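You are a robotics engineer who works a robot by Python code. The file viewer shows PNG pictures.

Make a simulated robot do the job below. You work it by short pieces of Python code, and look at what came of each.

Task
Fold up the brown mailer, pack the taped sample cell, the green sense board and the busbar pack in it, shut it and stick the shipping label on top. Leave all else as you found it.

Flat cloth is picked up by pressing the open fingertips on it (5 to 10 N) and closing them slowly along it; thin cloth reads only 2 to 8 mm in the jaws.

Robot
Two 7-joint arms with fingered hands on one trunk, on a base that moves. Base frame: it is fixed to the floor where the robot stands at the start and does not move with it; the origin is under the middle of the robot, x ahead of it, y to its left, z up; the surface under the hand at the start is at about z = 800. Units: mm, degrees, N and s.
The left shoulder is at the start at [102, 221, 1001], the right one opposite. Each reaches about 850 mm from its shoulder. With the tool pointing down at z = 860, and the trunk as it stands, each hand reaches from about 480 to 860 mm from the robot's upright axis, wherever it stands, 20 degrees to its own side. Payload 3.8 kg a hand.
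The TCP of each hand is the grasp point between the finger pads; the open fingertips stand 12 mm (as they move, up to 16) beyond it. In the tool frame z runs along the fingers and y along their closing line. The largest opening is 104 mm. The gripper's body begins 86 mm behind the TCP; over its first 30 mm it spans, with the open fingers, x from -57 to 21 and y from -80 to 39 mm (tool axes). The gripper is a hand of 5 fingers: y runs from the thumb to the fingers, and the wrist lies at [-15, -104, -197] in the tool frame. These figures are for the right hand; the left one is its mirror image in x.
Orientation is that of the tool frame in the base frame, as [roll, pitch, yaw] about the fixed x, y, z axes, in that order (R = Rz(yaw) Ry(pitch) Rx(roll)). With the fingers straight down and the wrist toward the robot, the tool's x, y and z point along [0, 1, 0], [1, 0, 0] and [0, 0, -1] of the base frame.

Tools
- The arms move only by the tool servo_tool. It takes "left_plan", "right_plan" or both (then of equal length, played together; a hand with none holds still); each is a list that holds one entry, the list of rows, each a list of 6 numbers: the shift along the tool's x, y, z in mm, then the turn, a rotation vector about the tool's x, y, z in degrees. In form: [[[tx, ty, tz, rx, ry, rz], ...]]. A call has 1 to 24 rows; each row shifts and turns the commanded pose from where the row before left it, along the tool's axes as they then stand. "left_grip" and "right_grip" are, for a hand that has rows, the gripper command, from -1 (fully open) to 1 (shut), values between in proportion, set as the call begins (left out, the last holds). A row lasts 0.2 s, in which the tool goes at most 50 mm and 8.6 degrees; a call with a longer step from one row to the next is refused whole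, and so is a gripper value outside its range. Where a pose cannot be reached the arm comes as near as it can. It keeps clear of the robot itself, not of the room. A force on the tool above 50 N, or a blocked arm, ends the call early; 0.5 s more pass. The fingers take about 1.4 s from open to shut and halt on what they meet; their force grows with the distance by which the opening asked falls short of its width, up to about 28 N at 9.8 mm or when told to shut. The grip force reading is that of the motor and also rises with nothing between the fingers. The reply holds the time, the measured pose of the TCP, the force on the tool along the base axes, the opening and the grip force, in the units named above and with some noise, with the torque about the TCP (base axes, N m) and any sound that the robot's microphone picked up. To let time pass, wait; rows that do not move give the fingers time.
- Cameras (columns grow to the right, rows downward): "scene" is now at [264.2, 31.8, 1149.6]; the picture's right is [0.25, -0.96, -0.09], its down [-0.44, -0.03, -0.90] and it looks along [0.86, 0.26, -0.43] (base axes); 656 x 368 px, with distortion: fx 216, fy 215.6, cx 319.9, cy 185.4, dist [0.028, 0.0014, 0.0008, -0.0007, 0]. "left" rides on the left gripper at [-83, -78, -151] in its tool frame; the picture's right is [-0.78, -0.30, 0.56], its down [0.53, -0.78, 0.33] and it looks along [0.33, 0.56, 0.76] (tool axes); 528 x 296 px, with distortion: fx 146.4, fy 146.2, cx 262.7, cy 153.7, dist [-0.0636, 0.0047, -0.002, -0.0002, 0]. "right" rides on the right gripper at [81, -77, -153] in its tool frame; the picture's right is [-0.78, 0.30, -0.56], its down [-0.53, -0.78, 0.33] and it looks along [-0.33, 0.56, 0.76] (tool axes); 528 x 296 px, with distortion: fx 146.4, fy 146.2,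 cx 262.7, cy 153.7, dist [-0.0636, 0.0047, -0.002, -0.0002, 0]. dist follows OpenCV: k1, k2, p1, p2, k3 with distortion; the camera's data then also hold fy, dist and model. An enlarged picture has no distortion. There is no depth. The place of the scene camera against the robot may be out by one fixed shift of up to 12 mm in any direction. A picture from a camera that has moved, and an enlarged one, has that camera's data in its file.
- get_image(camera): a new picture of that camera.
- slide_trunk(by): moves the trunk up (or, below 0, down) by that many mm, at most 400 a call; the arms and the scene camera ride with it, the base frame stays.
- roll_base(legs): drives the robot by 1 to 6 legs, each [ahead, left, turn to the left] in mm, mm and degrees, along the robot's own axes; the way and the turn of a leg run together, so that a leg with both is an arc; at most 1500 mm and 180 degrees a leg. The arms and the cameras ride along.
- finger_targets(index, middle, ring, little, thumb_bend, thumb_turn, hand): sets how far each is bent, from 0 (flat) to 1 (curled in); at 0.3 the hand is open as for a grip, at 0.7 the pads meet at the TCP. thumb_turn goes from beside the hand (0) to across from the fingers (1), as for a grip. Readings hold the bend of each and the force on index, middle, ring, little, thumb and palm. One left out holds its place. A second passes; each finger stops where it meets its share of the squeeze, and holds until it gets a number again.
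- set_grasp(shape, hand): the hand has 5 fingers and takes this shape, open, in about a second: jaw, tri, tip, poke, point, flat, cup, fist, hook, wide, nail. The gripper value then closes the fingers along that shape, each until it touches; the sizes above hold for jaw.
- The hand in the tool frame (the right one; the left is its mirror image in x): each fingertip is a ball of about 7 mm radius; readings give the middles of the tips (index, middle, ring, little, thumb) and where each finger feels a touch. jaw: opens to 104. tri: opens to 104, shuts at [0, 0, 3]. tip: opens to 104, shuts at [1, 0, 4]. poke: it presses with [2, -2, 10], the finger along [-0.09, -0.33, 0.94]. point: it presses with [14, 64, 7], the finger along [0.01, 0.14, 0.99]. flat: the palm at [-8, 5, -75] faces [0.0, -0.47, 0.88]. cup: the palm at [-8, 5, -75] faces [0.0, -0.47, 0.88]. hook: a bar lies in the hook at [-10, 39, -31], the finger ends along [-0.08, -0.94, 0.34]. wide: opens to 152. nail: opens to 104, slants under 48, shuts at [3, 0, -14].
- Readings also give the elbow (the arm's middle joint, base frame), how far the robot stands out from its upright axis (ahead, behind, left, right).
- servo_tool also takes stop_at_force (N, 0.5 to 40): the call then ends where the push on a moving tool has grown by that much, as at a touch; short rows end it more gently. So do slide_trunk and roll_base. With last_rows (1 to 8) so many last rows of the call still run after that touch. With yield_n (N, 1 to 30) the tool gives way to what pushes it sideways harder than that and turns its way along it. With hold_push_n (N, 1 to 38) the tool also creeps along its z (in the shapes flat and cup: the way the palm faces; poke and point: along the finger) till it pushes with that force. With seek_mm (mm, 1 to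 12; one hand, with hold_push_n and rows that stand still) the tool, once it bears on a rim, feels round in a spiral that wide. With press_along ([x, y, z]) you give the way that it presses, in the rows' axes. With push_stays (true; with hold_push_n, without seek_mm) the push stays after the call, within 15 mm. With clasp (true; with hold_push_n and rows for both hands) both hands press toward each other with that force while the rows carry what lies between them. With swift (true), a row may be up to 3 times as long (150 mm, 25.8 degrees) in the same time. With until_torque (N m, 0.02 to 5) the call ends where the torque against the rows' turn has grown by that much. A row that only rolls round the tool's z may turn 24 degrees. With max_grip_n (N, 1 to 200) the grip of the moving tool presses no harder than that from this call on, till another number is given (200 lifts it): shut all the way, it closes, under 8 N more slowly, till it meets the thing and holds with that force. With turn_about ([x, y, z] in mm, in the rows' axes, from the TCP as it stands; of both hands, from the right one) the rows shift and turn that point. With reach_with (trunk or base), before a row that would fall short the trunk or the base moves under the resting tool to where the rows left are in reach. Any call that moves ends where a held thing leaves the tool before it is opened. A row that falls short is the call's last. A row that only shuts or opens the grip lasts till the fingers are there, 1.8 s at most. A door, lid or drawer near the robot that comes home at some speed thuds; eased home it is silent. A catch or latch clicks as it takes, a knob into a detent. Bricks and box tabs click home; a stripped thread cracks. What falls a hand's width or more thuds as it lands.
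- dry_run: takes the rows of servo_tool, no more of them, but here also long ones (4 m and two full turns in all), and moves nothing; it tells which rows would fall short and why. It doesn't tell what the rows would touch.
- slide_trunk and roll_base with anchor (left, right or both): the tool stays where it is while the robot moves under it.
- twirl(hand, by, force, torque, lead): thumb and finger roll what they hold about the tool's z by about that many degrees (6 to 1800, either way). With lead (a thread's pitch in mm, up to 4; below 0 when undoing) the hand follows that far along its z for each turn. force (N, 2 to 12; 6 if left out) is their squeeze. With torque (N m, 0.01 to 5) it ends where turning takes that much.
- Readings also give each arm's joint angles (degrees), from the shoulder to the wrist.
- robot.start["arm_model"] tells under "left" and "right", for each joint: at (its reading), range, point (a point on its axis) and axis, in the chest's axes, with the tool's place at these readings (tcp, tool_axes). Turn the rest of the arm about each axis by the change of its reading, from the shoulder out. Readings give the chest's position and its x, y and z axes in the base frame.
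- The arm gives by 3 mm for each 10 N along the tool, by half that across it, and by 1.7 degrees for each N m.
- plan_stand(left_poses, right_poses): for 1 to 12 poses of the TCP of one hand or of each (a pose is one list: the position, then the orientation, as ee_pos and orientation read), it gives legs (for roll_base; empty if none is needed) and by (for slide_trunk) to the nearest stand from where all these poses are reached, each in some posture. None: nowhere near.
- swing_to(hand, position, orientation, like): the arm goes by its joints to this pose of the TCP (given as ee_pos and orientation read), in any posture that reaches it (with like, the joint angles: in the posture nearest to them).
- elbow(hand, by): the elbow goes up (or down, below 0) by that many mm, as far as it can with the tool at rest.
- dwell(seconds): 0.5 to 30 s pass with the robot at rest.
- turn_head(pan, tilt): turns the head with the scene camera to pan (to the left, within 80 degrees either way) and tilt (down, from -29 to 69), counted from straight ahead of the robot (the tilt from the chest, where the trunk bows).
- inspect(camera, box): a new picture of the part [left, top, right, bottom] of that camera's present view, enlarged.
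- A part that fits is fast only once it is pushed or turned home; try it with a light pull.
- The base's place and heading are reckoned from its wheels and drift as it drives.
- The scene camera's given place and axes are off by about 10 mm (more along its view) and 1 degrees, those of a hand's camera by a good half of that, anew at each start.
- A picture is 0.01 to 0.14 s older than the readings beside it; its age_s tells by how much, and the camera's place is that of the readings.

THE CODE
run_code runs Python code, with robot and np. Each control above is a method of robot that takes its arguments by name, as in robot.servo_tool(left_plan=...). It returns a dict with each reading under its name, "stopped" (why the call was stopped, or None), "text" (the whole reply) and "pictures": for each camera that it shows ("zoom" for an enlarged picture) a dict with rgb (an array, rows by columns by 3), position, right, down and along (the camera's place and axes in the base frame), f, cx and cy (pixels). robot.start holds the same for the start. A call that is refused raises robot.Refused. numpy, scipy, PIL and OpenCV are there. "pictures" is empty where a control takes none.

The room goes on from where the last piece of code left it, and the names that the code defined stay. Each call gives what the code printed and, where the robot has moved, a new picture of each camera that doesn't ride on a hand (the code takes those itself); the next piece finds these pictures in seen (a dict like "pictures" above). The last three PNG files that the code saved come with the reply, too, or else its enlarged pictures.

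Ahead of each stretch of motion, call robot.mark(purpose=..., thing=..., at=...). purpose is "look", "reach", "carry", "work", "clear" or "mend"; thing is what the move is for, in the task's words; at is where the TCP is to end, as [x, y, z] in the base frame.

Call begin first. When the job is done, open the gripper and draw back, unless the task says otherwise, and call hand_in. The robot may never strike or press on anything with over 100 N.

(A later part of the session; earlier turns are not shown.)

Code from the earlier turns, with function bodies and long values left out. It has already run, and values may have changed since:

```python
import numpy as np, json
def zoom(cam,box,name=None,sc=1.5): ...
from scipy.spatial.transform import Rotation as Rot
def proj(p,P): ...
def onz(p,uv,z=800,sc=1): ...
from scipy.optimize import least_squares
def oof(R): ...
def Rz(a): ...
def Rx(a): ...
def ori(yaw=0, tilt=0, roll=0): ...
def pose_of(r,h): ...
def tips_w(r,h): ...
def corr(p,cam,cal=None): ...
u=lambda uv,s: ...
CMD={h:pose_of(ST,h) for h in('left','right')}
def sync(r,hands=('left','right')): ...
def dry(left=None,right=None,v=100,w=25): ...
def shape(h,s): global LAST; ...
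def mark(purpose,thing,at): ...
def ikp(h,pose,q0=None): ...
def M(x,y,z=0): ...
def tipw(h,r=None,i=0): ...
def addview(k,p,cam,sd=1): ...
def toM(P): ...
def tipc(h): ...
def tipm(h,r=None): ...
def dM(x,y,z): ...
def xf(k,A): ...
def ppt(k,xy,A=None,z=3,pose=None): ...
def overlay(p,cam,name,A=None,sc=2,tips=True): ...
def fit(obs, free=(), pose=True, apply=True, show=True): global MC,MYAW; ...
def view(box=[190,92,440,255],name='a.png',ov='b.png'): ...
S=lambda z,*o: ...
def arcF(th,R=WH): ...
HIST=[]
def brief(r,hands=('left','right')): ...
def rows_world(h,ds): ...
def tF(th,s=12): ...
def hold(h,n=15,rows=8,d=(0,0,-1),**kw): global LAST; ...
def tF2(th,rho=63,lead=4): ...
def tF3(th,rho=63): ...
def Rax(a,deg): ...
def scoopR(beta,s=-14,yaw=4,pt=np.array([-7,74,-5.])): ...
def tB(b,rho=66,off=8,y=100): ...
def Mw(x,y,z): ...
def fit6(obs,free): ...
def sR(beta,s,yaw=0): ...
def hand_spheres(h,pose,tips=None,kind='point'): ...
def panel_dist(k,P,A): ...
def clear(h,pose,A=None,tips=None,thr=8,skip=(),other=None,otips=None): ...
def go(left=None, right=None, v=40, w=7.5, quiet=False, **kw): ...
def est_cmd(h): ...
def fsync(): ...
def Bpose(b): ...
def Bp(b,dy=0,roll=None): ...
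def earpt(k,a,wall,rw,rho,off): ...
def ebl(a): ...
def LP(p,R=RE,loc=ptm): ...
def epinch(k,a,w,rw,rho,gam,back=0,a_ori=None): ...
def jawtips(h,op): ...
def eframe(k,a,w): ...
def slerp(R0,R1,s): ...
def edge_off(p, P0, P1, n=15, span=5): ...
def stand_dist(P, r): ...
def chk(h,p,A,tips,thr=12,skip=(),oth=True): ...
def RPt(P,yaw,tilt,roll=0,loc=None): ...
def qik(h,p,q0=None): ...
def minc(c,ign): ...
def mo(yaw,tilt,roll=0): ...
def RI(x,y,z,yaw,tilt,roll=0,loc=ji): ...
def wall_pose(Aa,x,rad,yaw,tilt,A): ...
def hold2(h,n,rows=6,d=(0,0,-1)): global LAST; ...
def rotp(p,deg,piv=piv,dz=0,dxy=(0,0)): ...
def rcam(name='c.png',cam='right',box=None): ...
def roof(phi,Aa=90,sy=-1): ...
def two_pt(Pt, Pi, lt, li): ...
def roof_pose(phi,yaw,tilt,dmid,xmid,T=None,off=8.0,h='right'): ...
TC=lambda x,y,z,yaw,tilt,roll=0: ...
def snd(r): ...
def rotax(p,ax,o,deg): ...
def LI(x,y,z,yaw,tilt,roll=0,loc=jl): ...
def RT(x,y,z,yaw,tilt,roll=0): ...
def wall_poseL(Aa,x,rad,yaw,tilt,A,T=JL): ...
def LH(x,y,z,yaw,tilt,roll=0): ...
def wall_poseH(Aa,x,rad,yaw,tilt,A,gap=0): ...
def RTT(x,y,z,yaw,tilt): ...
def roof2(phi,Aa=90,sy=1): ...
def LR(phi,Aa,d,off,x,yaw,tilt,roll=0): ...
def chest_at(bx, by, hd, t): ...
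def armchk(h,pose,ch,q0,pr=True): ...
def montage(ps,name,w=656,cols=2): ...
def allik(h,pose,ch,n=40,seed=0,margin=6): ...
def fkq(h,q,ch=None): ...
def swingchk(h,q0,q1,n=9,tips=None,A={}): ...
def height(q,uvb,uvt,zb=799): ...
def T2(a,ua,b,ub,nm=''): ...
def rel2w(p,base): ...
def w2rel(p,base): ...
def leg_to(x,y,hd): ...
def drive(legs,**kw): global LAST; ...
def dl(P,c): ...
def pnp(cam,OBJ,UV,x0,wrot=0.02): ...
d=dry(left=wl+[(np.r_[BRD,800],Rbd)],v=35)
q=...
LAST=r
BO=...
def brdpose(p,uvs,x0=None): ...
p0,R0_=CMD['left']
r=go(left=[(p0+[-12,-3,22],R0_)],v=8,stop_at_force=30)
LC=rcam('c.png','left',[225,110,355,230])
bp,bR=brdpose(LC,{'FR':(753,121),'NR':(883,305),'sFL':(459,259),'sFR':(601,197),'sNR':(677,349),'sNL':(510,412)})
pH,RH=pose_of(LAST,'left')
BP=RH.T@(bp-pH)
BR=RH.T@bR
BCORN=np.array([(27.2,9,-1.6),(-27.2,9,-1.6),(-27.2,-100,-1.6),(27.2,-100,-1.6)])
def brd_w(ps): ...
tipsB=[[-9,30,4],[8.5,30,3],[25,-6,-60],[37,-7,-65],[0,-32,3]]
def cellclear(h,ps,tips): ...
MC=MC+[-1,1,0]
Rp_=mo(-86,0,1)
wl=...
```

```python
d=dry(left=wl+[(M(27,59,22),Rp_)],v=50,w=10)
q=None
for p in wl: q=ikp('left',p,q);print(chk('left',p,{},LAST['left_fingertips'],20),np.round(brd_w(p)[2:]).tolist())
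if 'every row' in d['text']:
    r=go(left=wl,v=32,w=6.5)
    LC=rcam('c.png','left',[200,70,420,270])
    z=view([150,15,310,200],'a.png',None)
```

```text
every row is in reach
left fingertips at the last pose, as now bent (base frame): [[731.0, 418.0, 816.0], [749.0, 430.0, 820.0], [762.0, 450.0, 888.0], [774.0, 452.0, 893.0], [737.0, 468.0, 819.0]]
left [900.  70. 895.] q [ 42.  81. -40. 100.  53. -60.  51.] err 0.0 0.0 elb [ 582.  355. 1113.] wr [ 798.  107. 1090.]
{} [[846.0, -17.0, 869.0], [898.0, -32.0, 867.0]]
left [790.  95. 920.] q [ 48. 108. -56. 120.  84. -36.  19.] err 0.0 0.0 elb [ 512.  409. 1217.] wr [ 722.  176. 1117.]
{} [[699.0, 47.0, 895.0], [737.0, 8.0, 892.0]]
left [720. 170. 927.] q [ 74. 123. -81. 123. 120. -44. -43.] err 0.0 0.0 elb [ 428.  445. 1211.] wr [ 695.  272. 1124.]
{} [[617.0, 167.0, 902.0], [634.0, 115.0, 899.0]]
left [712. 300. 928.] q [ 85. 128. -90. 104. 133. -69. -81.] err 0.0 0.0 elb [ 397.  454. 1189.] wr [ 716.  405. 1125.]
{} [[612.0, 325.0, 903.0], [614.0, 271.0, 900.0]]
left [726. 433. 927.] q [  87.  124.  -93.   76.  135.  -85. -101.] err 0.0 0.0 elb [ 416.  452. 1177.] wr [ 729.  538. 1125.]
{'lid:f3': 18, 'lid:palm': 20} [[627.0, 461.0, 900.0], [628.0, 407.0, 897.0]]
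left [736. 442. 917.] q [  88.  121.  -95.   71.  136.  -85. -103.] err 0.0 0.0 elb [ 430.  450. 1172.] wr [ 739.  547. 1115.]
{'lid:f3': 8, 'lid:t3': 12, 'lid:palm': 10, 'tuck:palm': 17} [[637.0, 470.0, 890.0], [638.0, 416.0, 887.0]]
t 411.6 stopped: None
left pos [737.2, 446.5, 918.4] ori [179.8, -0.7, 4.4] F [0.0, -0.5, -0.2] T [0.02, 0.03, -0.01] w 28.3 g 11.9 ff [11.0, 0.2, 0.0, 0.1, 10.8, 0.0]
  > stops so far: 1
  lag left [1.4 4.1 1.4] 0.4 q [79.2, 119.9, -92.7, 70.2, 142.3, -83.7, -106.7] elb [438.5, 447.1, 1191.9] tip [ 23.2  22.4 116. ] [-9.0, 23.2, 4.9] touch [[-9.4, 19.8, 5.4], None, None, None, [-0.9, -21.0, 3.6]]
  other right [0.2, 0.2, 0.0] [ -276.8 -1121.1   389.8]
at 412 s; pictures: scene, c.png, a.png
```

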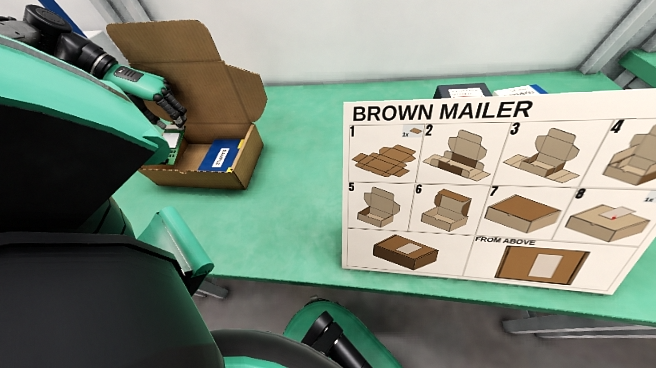

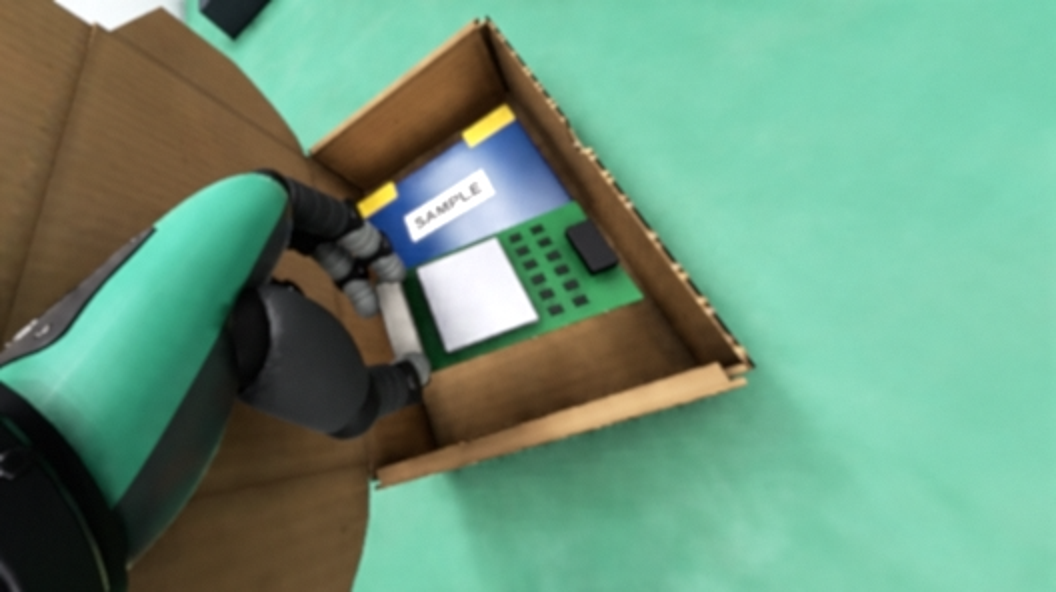

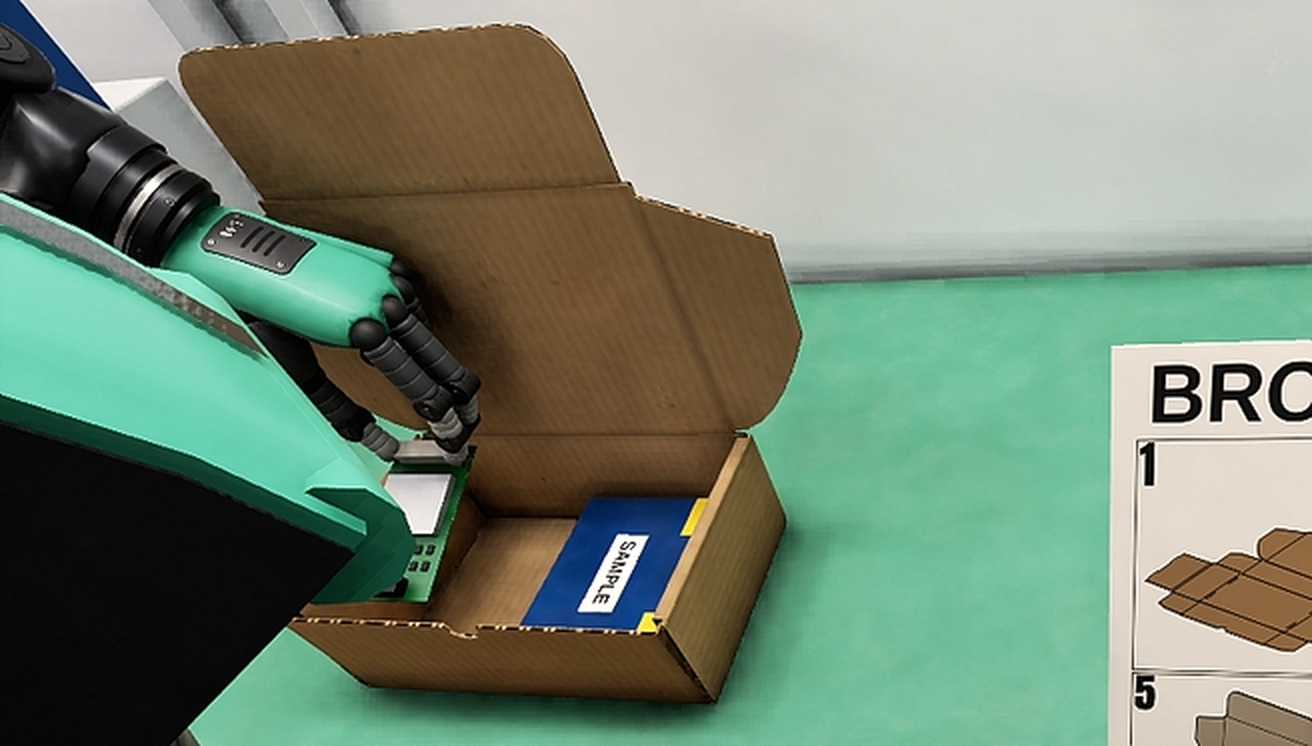

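```python
bp,bR=brdpose(LC,{'FR':(576,201),'NR':(644,297),'sFL':(415,268),'sFR':(497,238),'sNR':(539,318),'sNL':(448,352)})
pH,RH=pose_of(LAST,'left');BP=RH.T@(bp-pH);BR=RH.T@bR
print('board',np.round([toM(p) for p in brd_w((pH,RH))],1).tolist(),'tcp',toM(pH))
a=corr(z,'scene');b=corr(LC,'left')
X=T2(a,(430,600),b,(576,201),'FR');print(toM(X))
print('front floor',[np.round(toM(onz(b,uv,801,2)),1) for uv in [(510,97),(655,300),(694,360)]],'left top',[np.round(toM(onz(b,uv,878,2)),1) for uv in [(718,364),(380,468)]],'cell',[np.round(toM(onz(b,uv,827,2)),1) for uv in [(505,104),(570,200)]],[np.round(toM(onz(a,uv,827,2)),1) for uv in [(594,498),(532,607)]])
```

```text
origin [736.8 446.4 909.5] rpy [ 15.8   2.3 -88.6] res [-0.8 -0.3  0.2  0.3  1.5  0.4 -0.1 -0.5  0.3  0.3 -0.2 -0.   0.9 -0.8  0.7] far end [641.1 445.2 880.8]
board [[35.6, 35.9, 110.4], [34.7, 90.2, 112.5], [-70.2, 89.8, 82.9], [-69.3, 35.4, 80.7]] tcp [ 26.4  63.  119.4]
FR [641.7 415.8 877. ] [array([-0.9,  0.9]), array([-1.6,  0. ])]
[-69.4  33.3  78. ]
front floor [array([ -80.4, -116.3,    2. ]), array([-81.4,  77. ,   2. ]), array([-80.1, 112.2,   2. ])] left top [array([-78.6, 120. ,  79. ]), array([ 78.7, 117.2,  79. ])] cell [array([-72.3, -89.9,  28. ]), array([-72.2,   7.6,  28. ])] [array([75.6, 12.7, 28. ]), array([-29.9,  13.2,  28. ])]
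at 412 s; pictures: none, as the robot has not moved
```

```python
sync(LAST,('left',))
r=go(left=[(M(26.5,61,85),Rp_),(M(27,60.5,44),Rp_)],v=24,quiet=True);print(r['left_contact_force'],toM(r['left_ee_pos']),r['left_finger forces'])
r=go(left=[(M(27.5,60.5,17),Rp_)],v=5,stop_at_force=4);print(toM(r['left_ee_pos']),r['left_finger forces'])
LC=rcam('c.png','left',[200,70,420,270])
```

```text
[0.0, 0.0, -0.2] [27.  58.9 41.5] [10.6, 0.4, 0.0, 0.0, 10.4, 0.1]
t 414.8 stopped: stopped in row 6 (left hand): the force on the tool changed by as much as was asked; the commanded pose now lies on the row's line, as far along as the tool got
left pos [736.7, 442.4, 816.8] ori [-179.7, -1.3, 4.3] F [0.0, 0.4, 0.1] T [-0.03, -0.05, 0.03] w 28.7 g 11.9 ff [10.5, 0.2, 0.0, 0.0, 10.8, 0.5]
  > stops so far: 1
  lag left [-1.6 -1.6 -0. ] 0.5 q [88.0, 113.7, -113.2, 66.0, 146.2, -73.5, -115.7] elb [461.4, 443.2, 1158.0] tip [22.6 18.4 14. ] [-8.6, 22.9, 3.8] touch [[-8.3, 18.9, 5.5], None, None, None, [-1.2, -19.6, 3.0]]
  other right [0.0, -1.2, -0.2] [ -277.  -1121.2   389.7]
[25.9 59.  17.8] [10.5, 0.2, 0.0, 0.0, 10.8, 0.5]
at 415 s; pictures: scene, c.png
```

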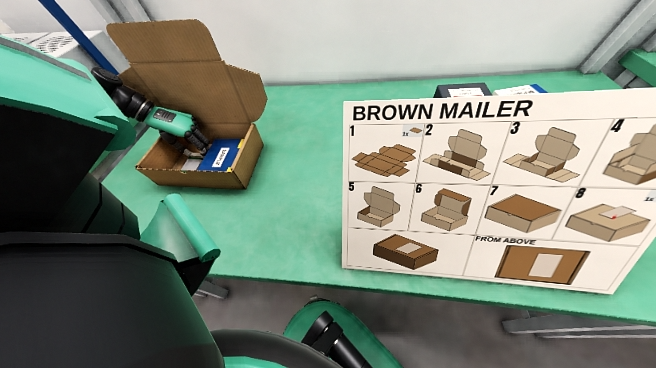

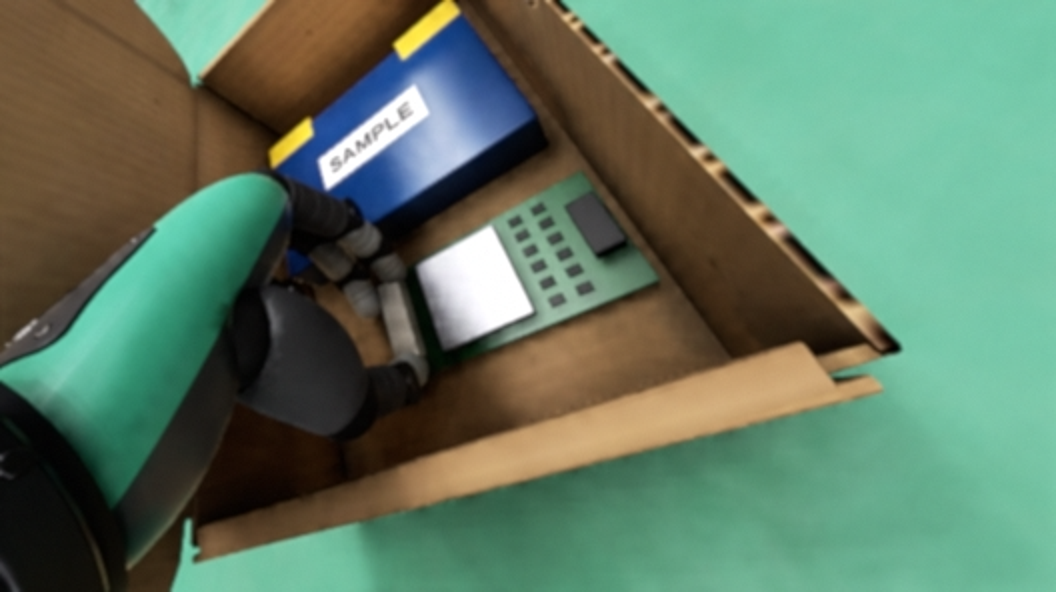

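```python
b=corr(LC,'left')
fe=[toM(onz(b,uv,802.6,2)) for uv in [(583,172),(660,281)]];fw=[toM(onz(b,uv,801,2)) for uv in [(560,132),(730,358)]];print(np.round(fe,1),np.round(fw,1))
gap=np.mean([f[0] for f in fe])-np.mean([f[0] for f in fw]);print(gap)
sync(LAST,('left',));p0,R0_=CMD['left']
dx=float(np.clip(7-gap,0,3))
if dx>1: r=go(left=[(p0+dM(dx,0,-0.5),R0_)],v=3,quiet=True);print(r['left_contact_force'])
mark('clear','green sense board',M(0,40,125))
r=robot.servo_tool(left_plan=[[[0]*6]*2],left_grip=0.08);LAST=r;HIST.append(r);brief(r,('left',));print(r['left_fingertips'])
LC=rcam('c.png','left',[200,70,420,270])
```

```text
[[-77.2  33.6   3.6]
 [-76.3  87.4   3.6]] [[-79.5   8.4   2. ]
 [-79.6 116.9   2. ]]
2.841030600860904
[-2.0, 1.1, 1.0]
t 417.1 stopped: None
left pos [741.8, 442.2, 817.8] ori [-179.8, -1.5, 4.5] F [-0.8, 3.1, 0.1] T [-0.11, -0.12, 0.1] w 50.3 g 0.0 ff [0.0, 2.6, 0.0, 1.3, 0.0, 0.5]
  > stops so far: 1
[[-8.4, 30.9, 3.9], [9.1, 34.3, 4.0], [24.6, -6.4, -55.6], [35.9, -8.2, -61.2], [0.0, -31.9, 2.6]]
at 417 s; pictures: scene, c.png
```

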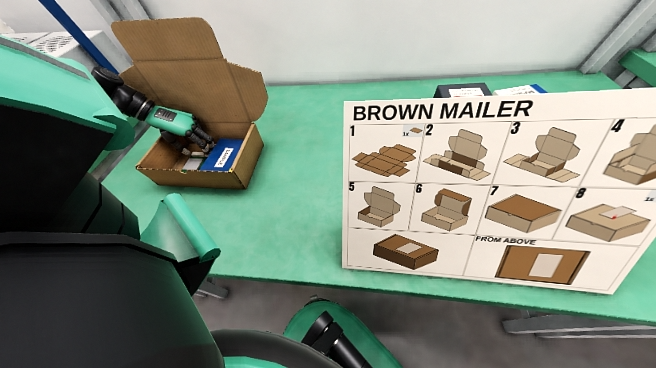

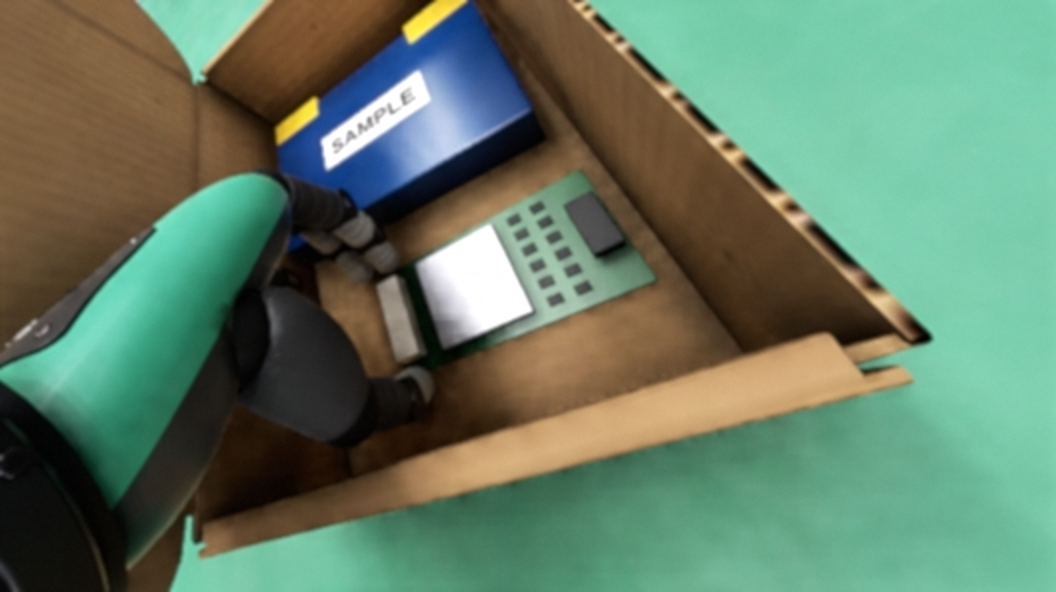

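```python
sync(LAST,('left',));p0,R0_=CMD['left']
r=go(left=[(p0+dM(-2,2,14),R0_),(p0+dM(-10,2,55),R0_),(p0+dM(-35,0,115),R0_)],v=25,retry=True)
LC=rcam('c.png','left',[200,70,420,270])
z=view([150,15,310,200],'a.png','b.png')
```

```text
t 419.0 stopped: None
left pos [708.0, 440.5, 932.7] ori [-179.5, -1.2, 4.3] F [-0.4, 0.0, 0.6] T [0.02, 0.03, 0.02] w 48.6 g 0.0 ff [0.0, 0.0, 0.1, 0.0, 0.0, 0.1]
  > stops so far: 1
  lag left [ 1.2 -1.4 -0.1] 0.5 q [81.2, 127.6, -91.7, 80.0, 139.4, -82.9, -103.8] elb [399.5, 450.0, 1194.6] tip [ -6.1  16.8 129.7] [-8.4, 30.9, 3.9] touch None
  other right [0.6, 0.0, 0.4] [ -276.4 -1120.9   389.8]
at 419 s; pictures: scene, c.png, a.png, b.png
```

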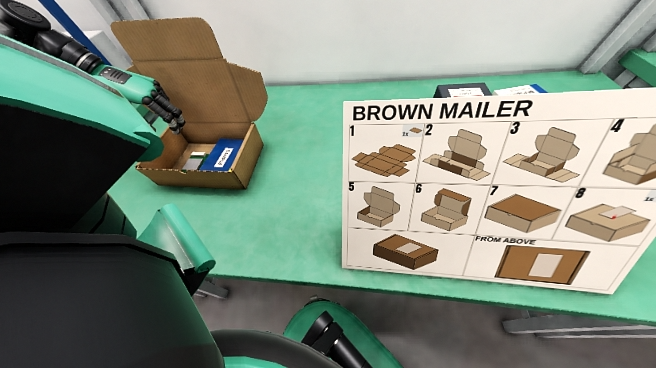

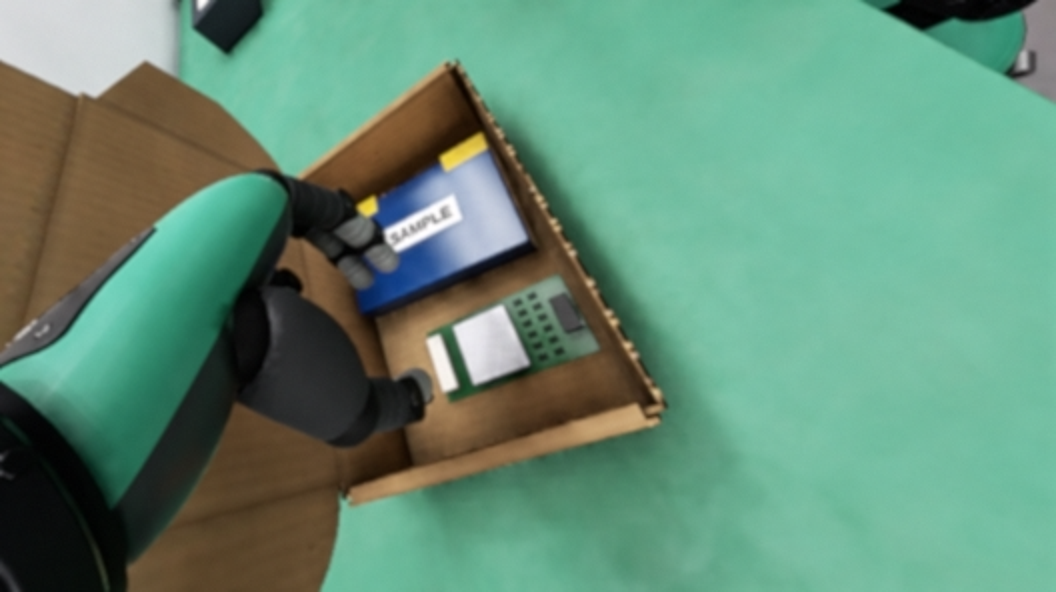

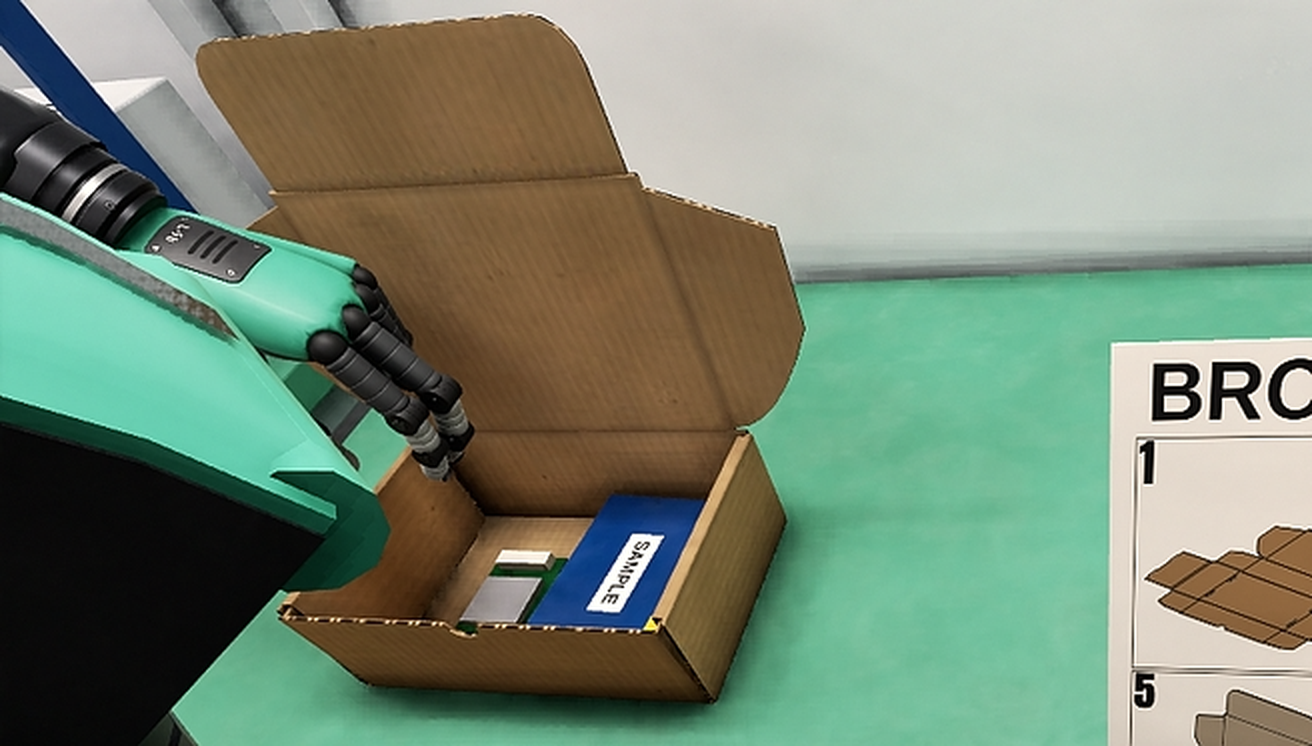

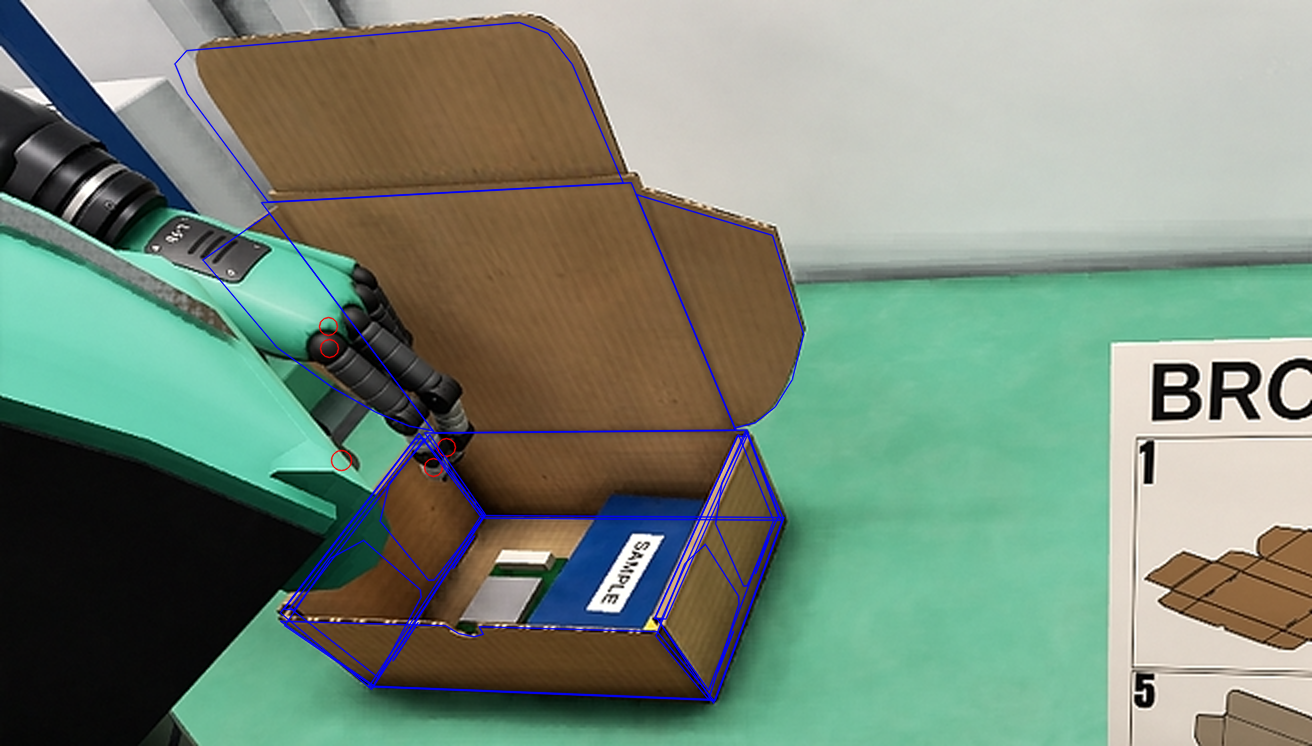

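```python
a=corr(z,'scene');b=corr(LC,'left')
print('cell',[np.round(toM(onz(b,uv,827,2)),1) for uv in [(480,132),(530,240),(360,313),(374,195)]],[np.round(toM(onz(a,uv,827,2)),1) for uv in [(611,495)]])
print('board',[np.round(toM(onz(b,uv,802.6,2)),1) for uv in [(559,275),(599,349),(451,401)]])
ch=chest_at(191,-330,36,0.68)
q=LAST['right_joint angles']
for nm,ps_ in [('pre',(np.array([850,-540,930.]),ori(12.7,10))),('bus',(np.array([1010,-485,812.]),ori(12.7,0)))]: q,_,_=armchk('right',ps_,ch,q)
for hd,y in[(36,-330),(30,-330),(25,-330),(20,-320),(30,-360)]:
    ch=chest_at(191,y,hd,0.68);print(hd,y,end=' ');armchk('right',(np.array([1010,-485,812.]),ori(12.7,0)),ch,q)
print(LAST['right_ee_pos'],w2rel(np.array(LAST['right_ee_pos']),np.array(LAST['robot x, y, heading'])),w2rel(np.array(LAST['right_elbow']),np.array(LAST['robot x, y, heading'])))
print(w2rel(np.array(LAST['left_ee_pos']),np.array(LAST['robot x, y, heading'])),w2rel(np.array(LAST['left_elbow']),np.array(LAST['robot x, y, heading'])))
```

```text
cell [array([-76. , -91.9,  28. ]), array([-68.6,  11.4,  28. ]), array([78.2, -1.3, 28. ]), array([  31.6, -100.3,   28. ])] [array([78. , -0.4, 28. ])]
board [array([-72.2,  34. ,   3.6]), array([-70.7,  86.8,   3.6]), array([35.9, 84.2,  3.6])]
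right [ 850. -540.  930.] q [ 58. 117. -71. 117.  59. -28.  53.] err 0.0 0.0 elb [ 461. -745. 1231.] wr [ 720. -585. 1106.] stand 120
right [1010. -485.  812.] q [ 66.  69. -69.  58.  75. -40.  17.] err 0.0 0.0 elb [ 609. -624. 1092.] wr [ 911. -523. 1009.] stand 116
36 -330 right [1010. -485.  812.] q [ 66.  69. -69.  58.  75. -40.  17.] err 0.0 0.0 elb [ 609. -624. 1092.] wr [ 911. -523. 1009.] stand 116
30 -330 right [1010. -485.  812.] q [ 71.  57. -70.  51.  73. -42.  13.] err 0.0 0.0 elb [ 603. -614. 1080.] wr [ 911. -523. 1009.] stand 108
25 -330 right [1010. -485.  812.] q [ 75.  47. -71.  42.  73. -43.   9.] err 0.0 0.0 elb [ 598. -598. 1076.] wr [ 911. -523. 1009.] stand 96
20 -320 right [1010. -485.  812.] q [ 79.  35. -70.  28.  76. -43.  -1.] err 0.0 0.0 elb [ 591. -562. 1076.] wr [ 911. -523. 1009.] stand 70
30 -360 right [1010. -485.  812.] q [ 73.  55. -71.  51.  69. -43.  18.] err 0.0 0.0 elb [ 608. -631. 1079.] wr [ 911. -523. 1009.] stand 121
[402.1, -711.8, 1159.7] [ 616.9 -446.3 1159.7] [ 148.5 -486.9 1093.9]
[152.3 651.7 932.7] [ -97.3  470.1 1194.6]
at 419 s; pictures: none, as the robot has not moved
```

```python
mark('reach','busbar pack',(1011,-484,812))
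r=drive([leg_to(186,-355,31)])
r=robot.turn_head(pan=-35,tilt=40);LAST=r
shape('right','jaw');sync(LAST)
RC=rcam('c.png','right')
```

```text
t 422.7 stopped: None
left pos [-21.0, 284.2, 932.6] ori [-179.6, -1.2, 73.1] F [0.2, 0.1, -0.3] T [0.0, 0.02, -0.01] w 48.6 g 0.0 ff [0.0, 0.0, 0.0, 0.0, 0.0, 0.0]
right pos [943.3, -416.8, 1158.5] ori [148.4, -13.8, 126.6] F [-0.6, 0.3, 0.0] T [-0.01, 0.01, 0.02] w 34.2 g 0.1 ff [0.1, 0.0, 0.0, 0.0, 0.0, 0.1]
  > stops so far: 1
  > cut short: leg 1
[183.8, -348.8, 30.9] [81.2, 127.5, -91.7, 79.8, 139.5, -83.1, -103.9] [-145.3, 2.8, 1197.6] [53.4, 67.7, -11.7, 86.9, 79.8, -55.0, 5.4] [562.9, -693.5, 1090.8]
right jaw [[6.1, 57.3, 2.6], [-11.1, 58.0, 4.0], [-27.5, 57.5, 0.2], [-43.5, 55.7, -18.5], [-0.3, -58.7, 2.4]] [0.3, 0.31, 0.32, 0.31, 0.3, 0.98]
at 426 s; pictures: scene, c.png
```

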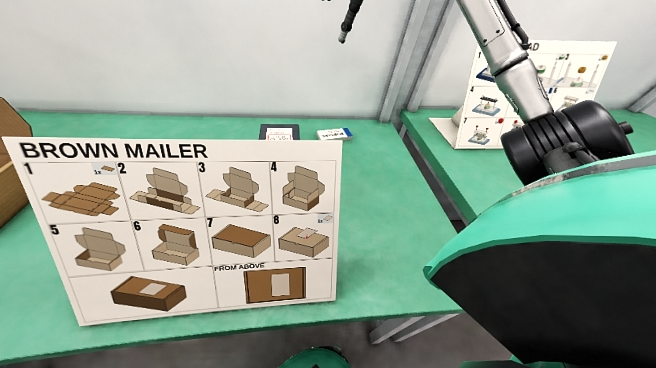

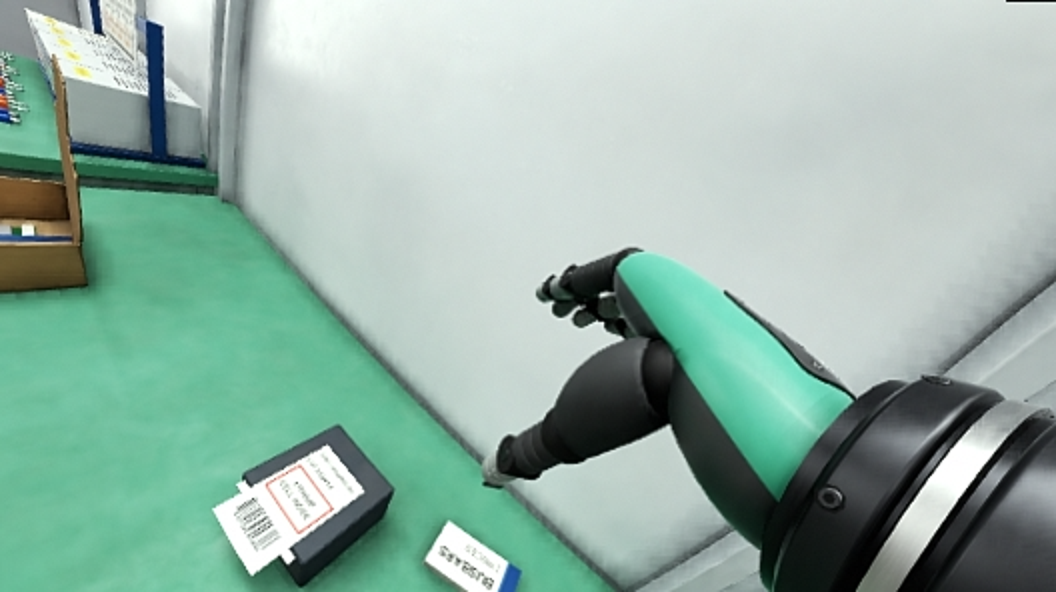

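```python
print([l for l in HIST[-1]['text'].split('\n') if 'short' in l])
RZ=rcam('a.png','right',[100,200,270,296])
ZU=zoom('scene',[255,115,360,150],'b.png',2)
```

```text
['cut short: leg 1']
at 426 s; pictures: a.png, b.png
```

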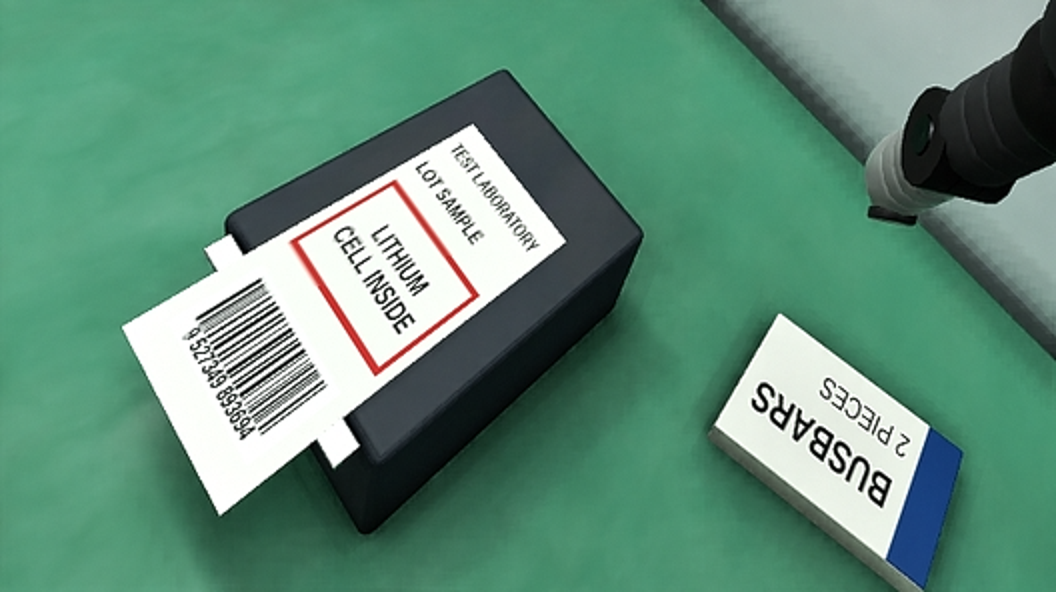

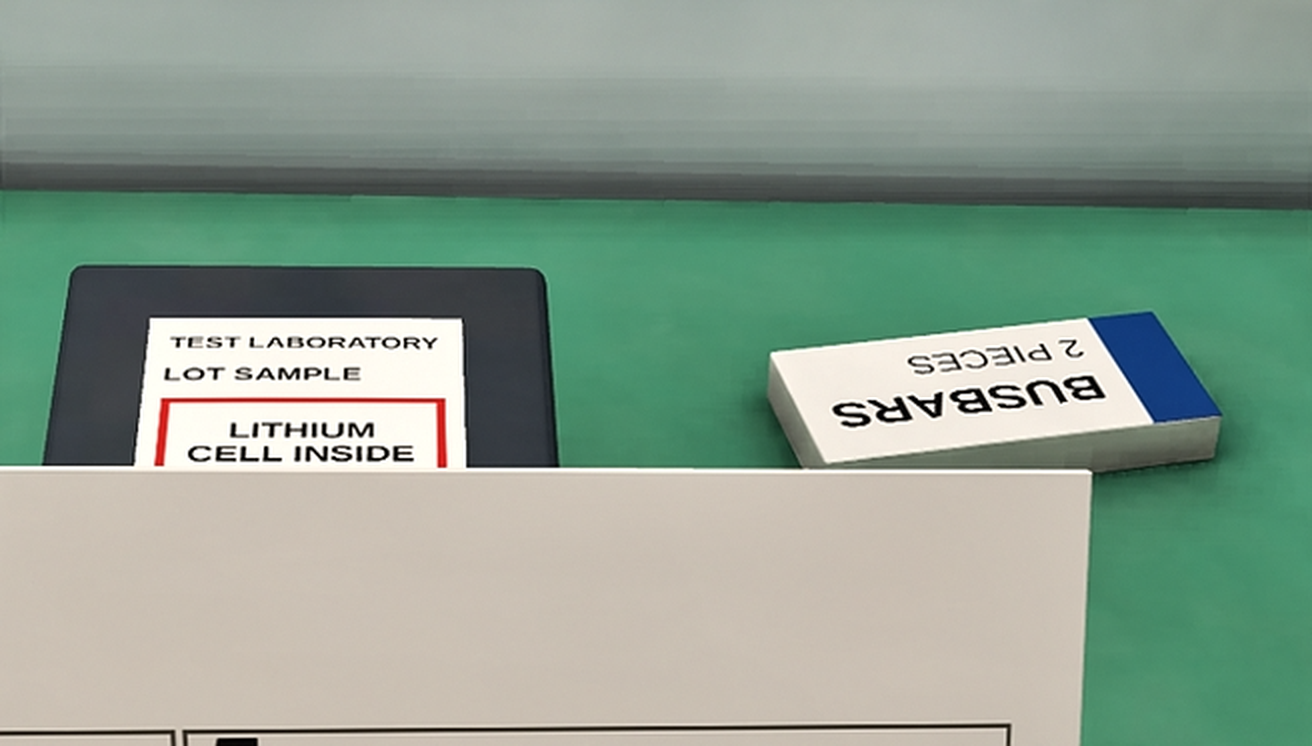

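```python
a=corr(ZU,'scene');b=corr(RZ,'right')
U=[T2(a,ua,b,ub,nm) for nm,ua,ub in [('FL',(770,352),(779,313)),('NL',(826,463),(714,424)),('FR',(1153,311),(964,452)),('NR',(1221,416),(925,588))]]
for nm,ua,ub in [('lFL',(149,318),(473,124)),('lFR',(463,320),(566,241))]: T2(a,ua,b,ub,nm)
print('label',np.round([onz(b,uv,873,2) for uv in [(473,124),(566,241),(221,516),(122,326)]],1))
print('bar',np.round([onz(b,uv,870,2) for uv in [(204,248),(335,468),(360,446)]],1),'disp',np.round([onz(b,uv,871,2) for uv in [(226,220),(376,462),(643,235),(503,70)]],1))
BUS=np.mean(U,0);UYAW=np.degrees(np.arctan2(*(U[0]+U[2]-U[1]-U[3])[[1,0]]));UY2=np.degrees(np.arctan2(*(U[0]+U[1]-U[2]-U[3])[[1,0]]))-90;print(BUS,UYAW,UY2)
Ru=ori(UY2,0);gu=np.r_[BUS[:2]+(Rz(UY2)@[0,6,0])[:2],814.]
wr=[(np.array([975,-460,1000.]),ori(20,10)),(gu+[0,0,75],Ru),(gu+[0,0,30],Ru)]
d=dry(right=wr+[(gu,Ru)],v=50,w=10);q=None
for p in wr+[(gu,Ru)]: q=ikp('right',p,q)
print('stand top right corner ray',onz(a,(1091,470),1065,2))
```

```text
FL [1019.2 -409.5  816.8] [array([0., 0.]), array([-0., -0.])]
NL [ 966.4 -422.   816.5] [array([-0.5, -0.1]), array([0.1, 0.3])]
FR [1047.5 -525.9  816.3] [array([0.2, 0. ]), array([-0.1, -0.1])]
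NR [ 996.  -538.4  814.9] [array([0.5, 0. ]), array([-0.2, -0.4])]
lFL [ 935.5 -248.8  876.1] [array([-0., -0.]), array([0., 0.])]
lFR [ 938.9 -324.9  876. ] [array([-0.4, -0.2]), array([0.1, 0.3])]
label [[ 936.6 -247.1  873. ]
 [ 940.1 -323.6  873. ]
 [ 825.2 -329.5  873. ]
 [ 821.7 -252.2  873. ]]
bar [[ 845.8 -237.8  870. ]
 [ 850.7 -339.4  870. ]
 [ 858.  -338.8  870. ]] disp [[ 853.7 -231.6  871. ]
 [ 859.5 -347.2  871. ]
 [ 966.9 -343.4  871. ]
 [ 961.1 -225.9  871. ]]
[1007.3 -473.9  816.1] 13.524063681248554 13.926781636038356
every row is in reach
right fingertips at the last pose, as now bent (base frame): [[1063.0, -447.0, 811.0], [1067.0, -464.0, 810.0], [1070.0, -480.0, 814.0], [1073.0, -495.0, 833.0], [951.0, -481.0, 812.0]]
right [ 975. -460. 1000.] q [ 55.  63. -26.  80.  56. -64.  14.] err 0.0 0.0 elb [ 575. -668. 1075.] wr [ 851. -521. 1176.]
right [1006. -468.  889.] q [ 61.  50. -32.  56.  50. -62.  10.] err 0.0 0.0 elb [ 597. -610. 1054.] wr [ 908. -508. 1086.]
right [1006. -468.  844.] q [ 58.  48. -33.  53.  50. -56.   9.] err 0.0 0.0 elb [ 593. -604. 1041.] wr [ 908. -508. 1041.]
right [1006. -468.  814.] q [ 57.  47. -33.  49.  50. -53.   8.] err 0.0 0.0 elb [ 592. -597. 1032.] wr [ 908. -508. 1011.]
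stand top right corner ray [ 615.8 -412.  1065. ]
at 426 s; pictures: scene
```

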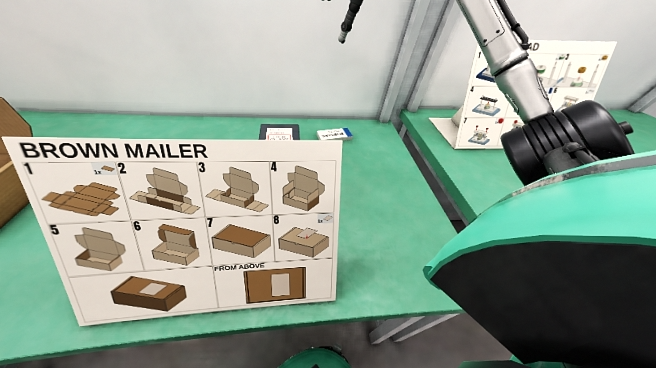

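```python
r=go(right=wr,v=42,right_grip=-0.46)
RZ=rcam('a.png','right',[190,110,330,230]);b=corr(RZ,'right')
print(tips_w(r,'right'))
```

```text
t 427.9 stopped: None
right pos [1008.9, -467.6, 845.4] ori [179.9, 0.0, 104.1] F [0.1, 0.3, -0.7] T [0.0, -0.03, -0.01] w 75.3 g 0.0 ff [0.0, 0.1, 0.0, 0.0, 0.0, 0.0]
  > stops so far: 1
  lag right [3.1 0.5 1.4] 0.2 q [58.1, 47.9, -31.9, 52.2, 49.3, -56.4, 7.9] elb [592.9, -600.8, 1037.0] tip [ 345.6 -833.9   43.5] [5.9, 44.9, 4.1] touch None
  other left [-0.3, 0.1, 0.2] [-696.  -108.6  128.4]
[[1051.  -450.9  841.4]
 [1054.7 -467.3  841. ]
 [1060.2 -484.3  845.4]
 [1064.4 -498.4  859.1]
 [ 964.2 -478.9  842.4]]
at 428 s; pictures: scene, a.png
```

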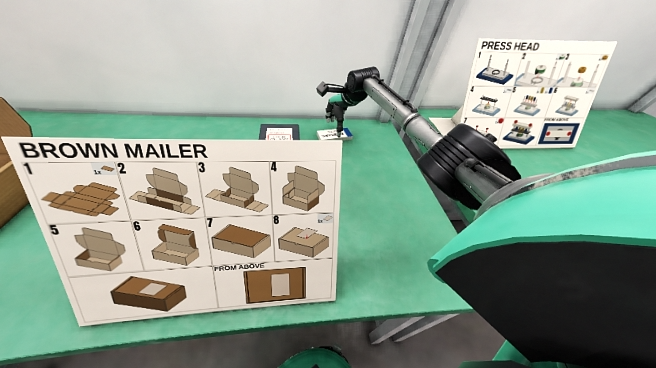

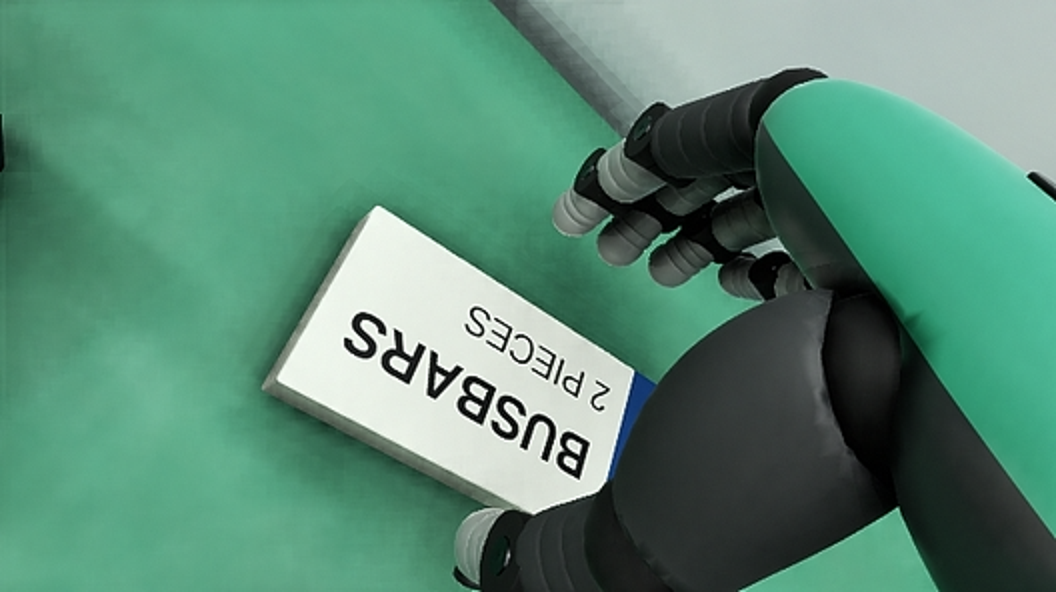

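```python
E=np.array([onz(b,uv,815,2) for uv in [(378,205),(275,381)]]);print(E)
cen=E.mean(0)+Rz(UY2)@[0,-60,0];print(cen)
sync(LAST,('right',));gu=np.r_[cen[:2]+(Rz(UY2)@[0,3,0])[:2],814.]
r=go(right=[(gu+[0,0,12],Ru),(gu,Ru)],v=14,quiet=True);print(r['right_ee_pos'],r['right_contact_force'])
r=robot.servo_tool(right_plan=[[[0]*6]*4],right_grip=1,max_grip_n=16);LAST=r;HIST.append(r);brief(r,('right',));print(r['right_fingertips'],r.get('right_touch'))
```

```text
[[1023.6 -411.5  815. ]
 [ 969.8 -423.9  815. ]]
[1011.1 -475.9  815. ]
[1009.1, -471.9, 812.0] [0.2, -0.1, 0.9]
t 431.0 stopped: None
right pos [1009.2, -472.2, 812.5] ori [179.8, 0.0, 103.6] F [-0.1, 0.3, 0.0] T [0.0, 0.02, -0.01] w 47.8 g 15.8 ff [8.9, 4.7, 2.0, 0.1, 15.2, 0.1]
  > stops so far: 1
[[6.3, 31.2, 4.4], [-10.3, 31.0, 4.3], [-26.5, 30.6, 0.3], [-42.7, 28.9, -11.9], [0.6, -33.0, 2.6]] [[5.6, 26.9, 4.1], [-11.6, 25.7, 4.1], [-26.2, 26.1, 0.1], None, [0.9, -28.3, 3.4]]
at 431 s; pictures: scene
```

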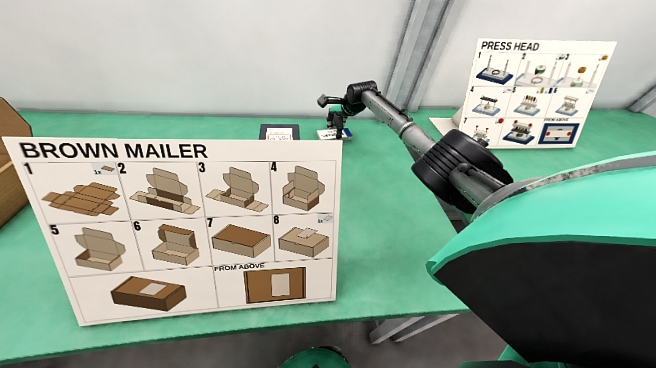

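```python
b0=np.array(LAST['robot x, y, heading']);sync(LAST,('right',));p0,R0_=CMD['right']
top=(rel2w(np.array([555,-350,1150.]),b0),ori(b0[2]+15,12));print(top[0])
wr=[(p0+[0,0,25],R0_),(p0+[-25,5,110],ori(17,2)),(np.array([900,-425,1050.]),ori(30,8)),top]
d=dry(right=wr,v=50,w=10);q=None
for p in wr: q=ikp('right',p,q)
if 'every row' in d['text']:
    mark('carry','busbar pack',M(3,-45,45))
    r=go(right=wr[:1],v=12,quiet=True);print(r['right_contact_force'],r['right_width'],r.get('right_touch'))
    r=go(right=wr[1:],v=40)
    RZ=rcam('a.png','right',[190,110,330,230])
```

```text
[ 839.7 -364.  1150. ]
every row is in reach
right fingertips at the last pose, as now bent (base frame): [[858.0, -338.0, 1153.0], [870.0, -350.0, 1153.0], [881.0, -361.0, 1157.0], [889.0, -376.0, 1168.0], [818.0, -386.0, 1141.0]]
right [1009. -472.  838.] q [ 58.  48. -32.  51.  49. -56.   8.] err 0.0 0.0 elb [ 594. -602. 1038.] wr [ 911. -511. 1034.]
right [ 984. -467.  922.] q [ 56.  56. -29.  69.  53. -65.  12.] err 0.0 0.0 elb [ 585. -642. 1056.] wr [ 882. -514. 1116.]
right [ 900. -425. 1050.] q [ 53.  68. -21.  95.  65. -73.  14.] err 0.0 0.0 elb [ 564. -692. 1090.] wr [ 794. -503. 1231.]
right [ 840. -364. 1150.] q [ 67.  62. -21.  99.  73. -84.   7.] err 0.0 0.0 elb [ 588. -663. 1103.] wr [ 751. -477. 1321.]
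[0.2, -0.5, -0.9] 47.3 [[6.4, 27.1, 4.3], [-11.1, 25.7, 4.2], [-26.6, 25.8, 0.8], None, [0.2, -27.6, 3.0]]
t 435.4 stopped: None
right pos [839.0, -366.4, 1149.5] ori [168.1, 0.1, 135.9] F [0.1, 0.3, -1.1] T [-0.01, 0.02, -0.01] w 47.1 g 16.2 ff [8.5, 4.1, 2.3, 0.0, 15.3, 0.1]
  > stops so far: 1
  lag right [-0.7 -2.4 -0.5] 0.1 q [67.5, 63.5, -21.5, 99.6, 73.9, -83.3, 6.9] elb [584.4, -667.3, 1104.1] tip [ 157.4 -705.   359.7] [6.3, 31.2, 4.4] touch [[6.3, 26.5, 4.0], [-10.5, 25.8, 3.8], [-27.6, 25.8, -0.5], None, [-0.3, -29.2, 3.0]]
  other left [0.2, -0.3, 0.2] [-696.2 -108.8  128.5]
at 435 s; pictures: scene, a.png
```

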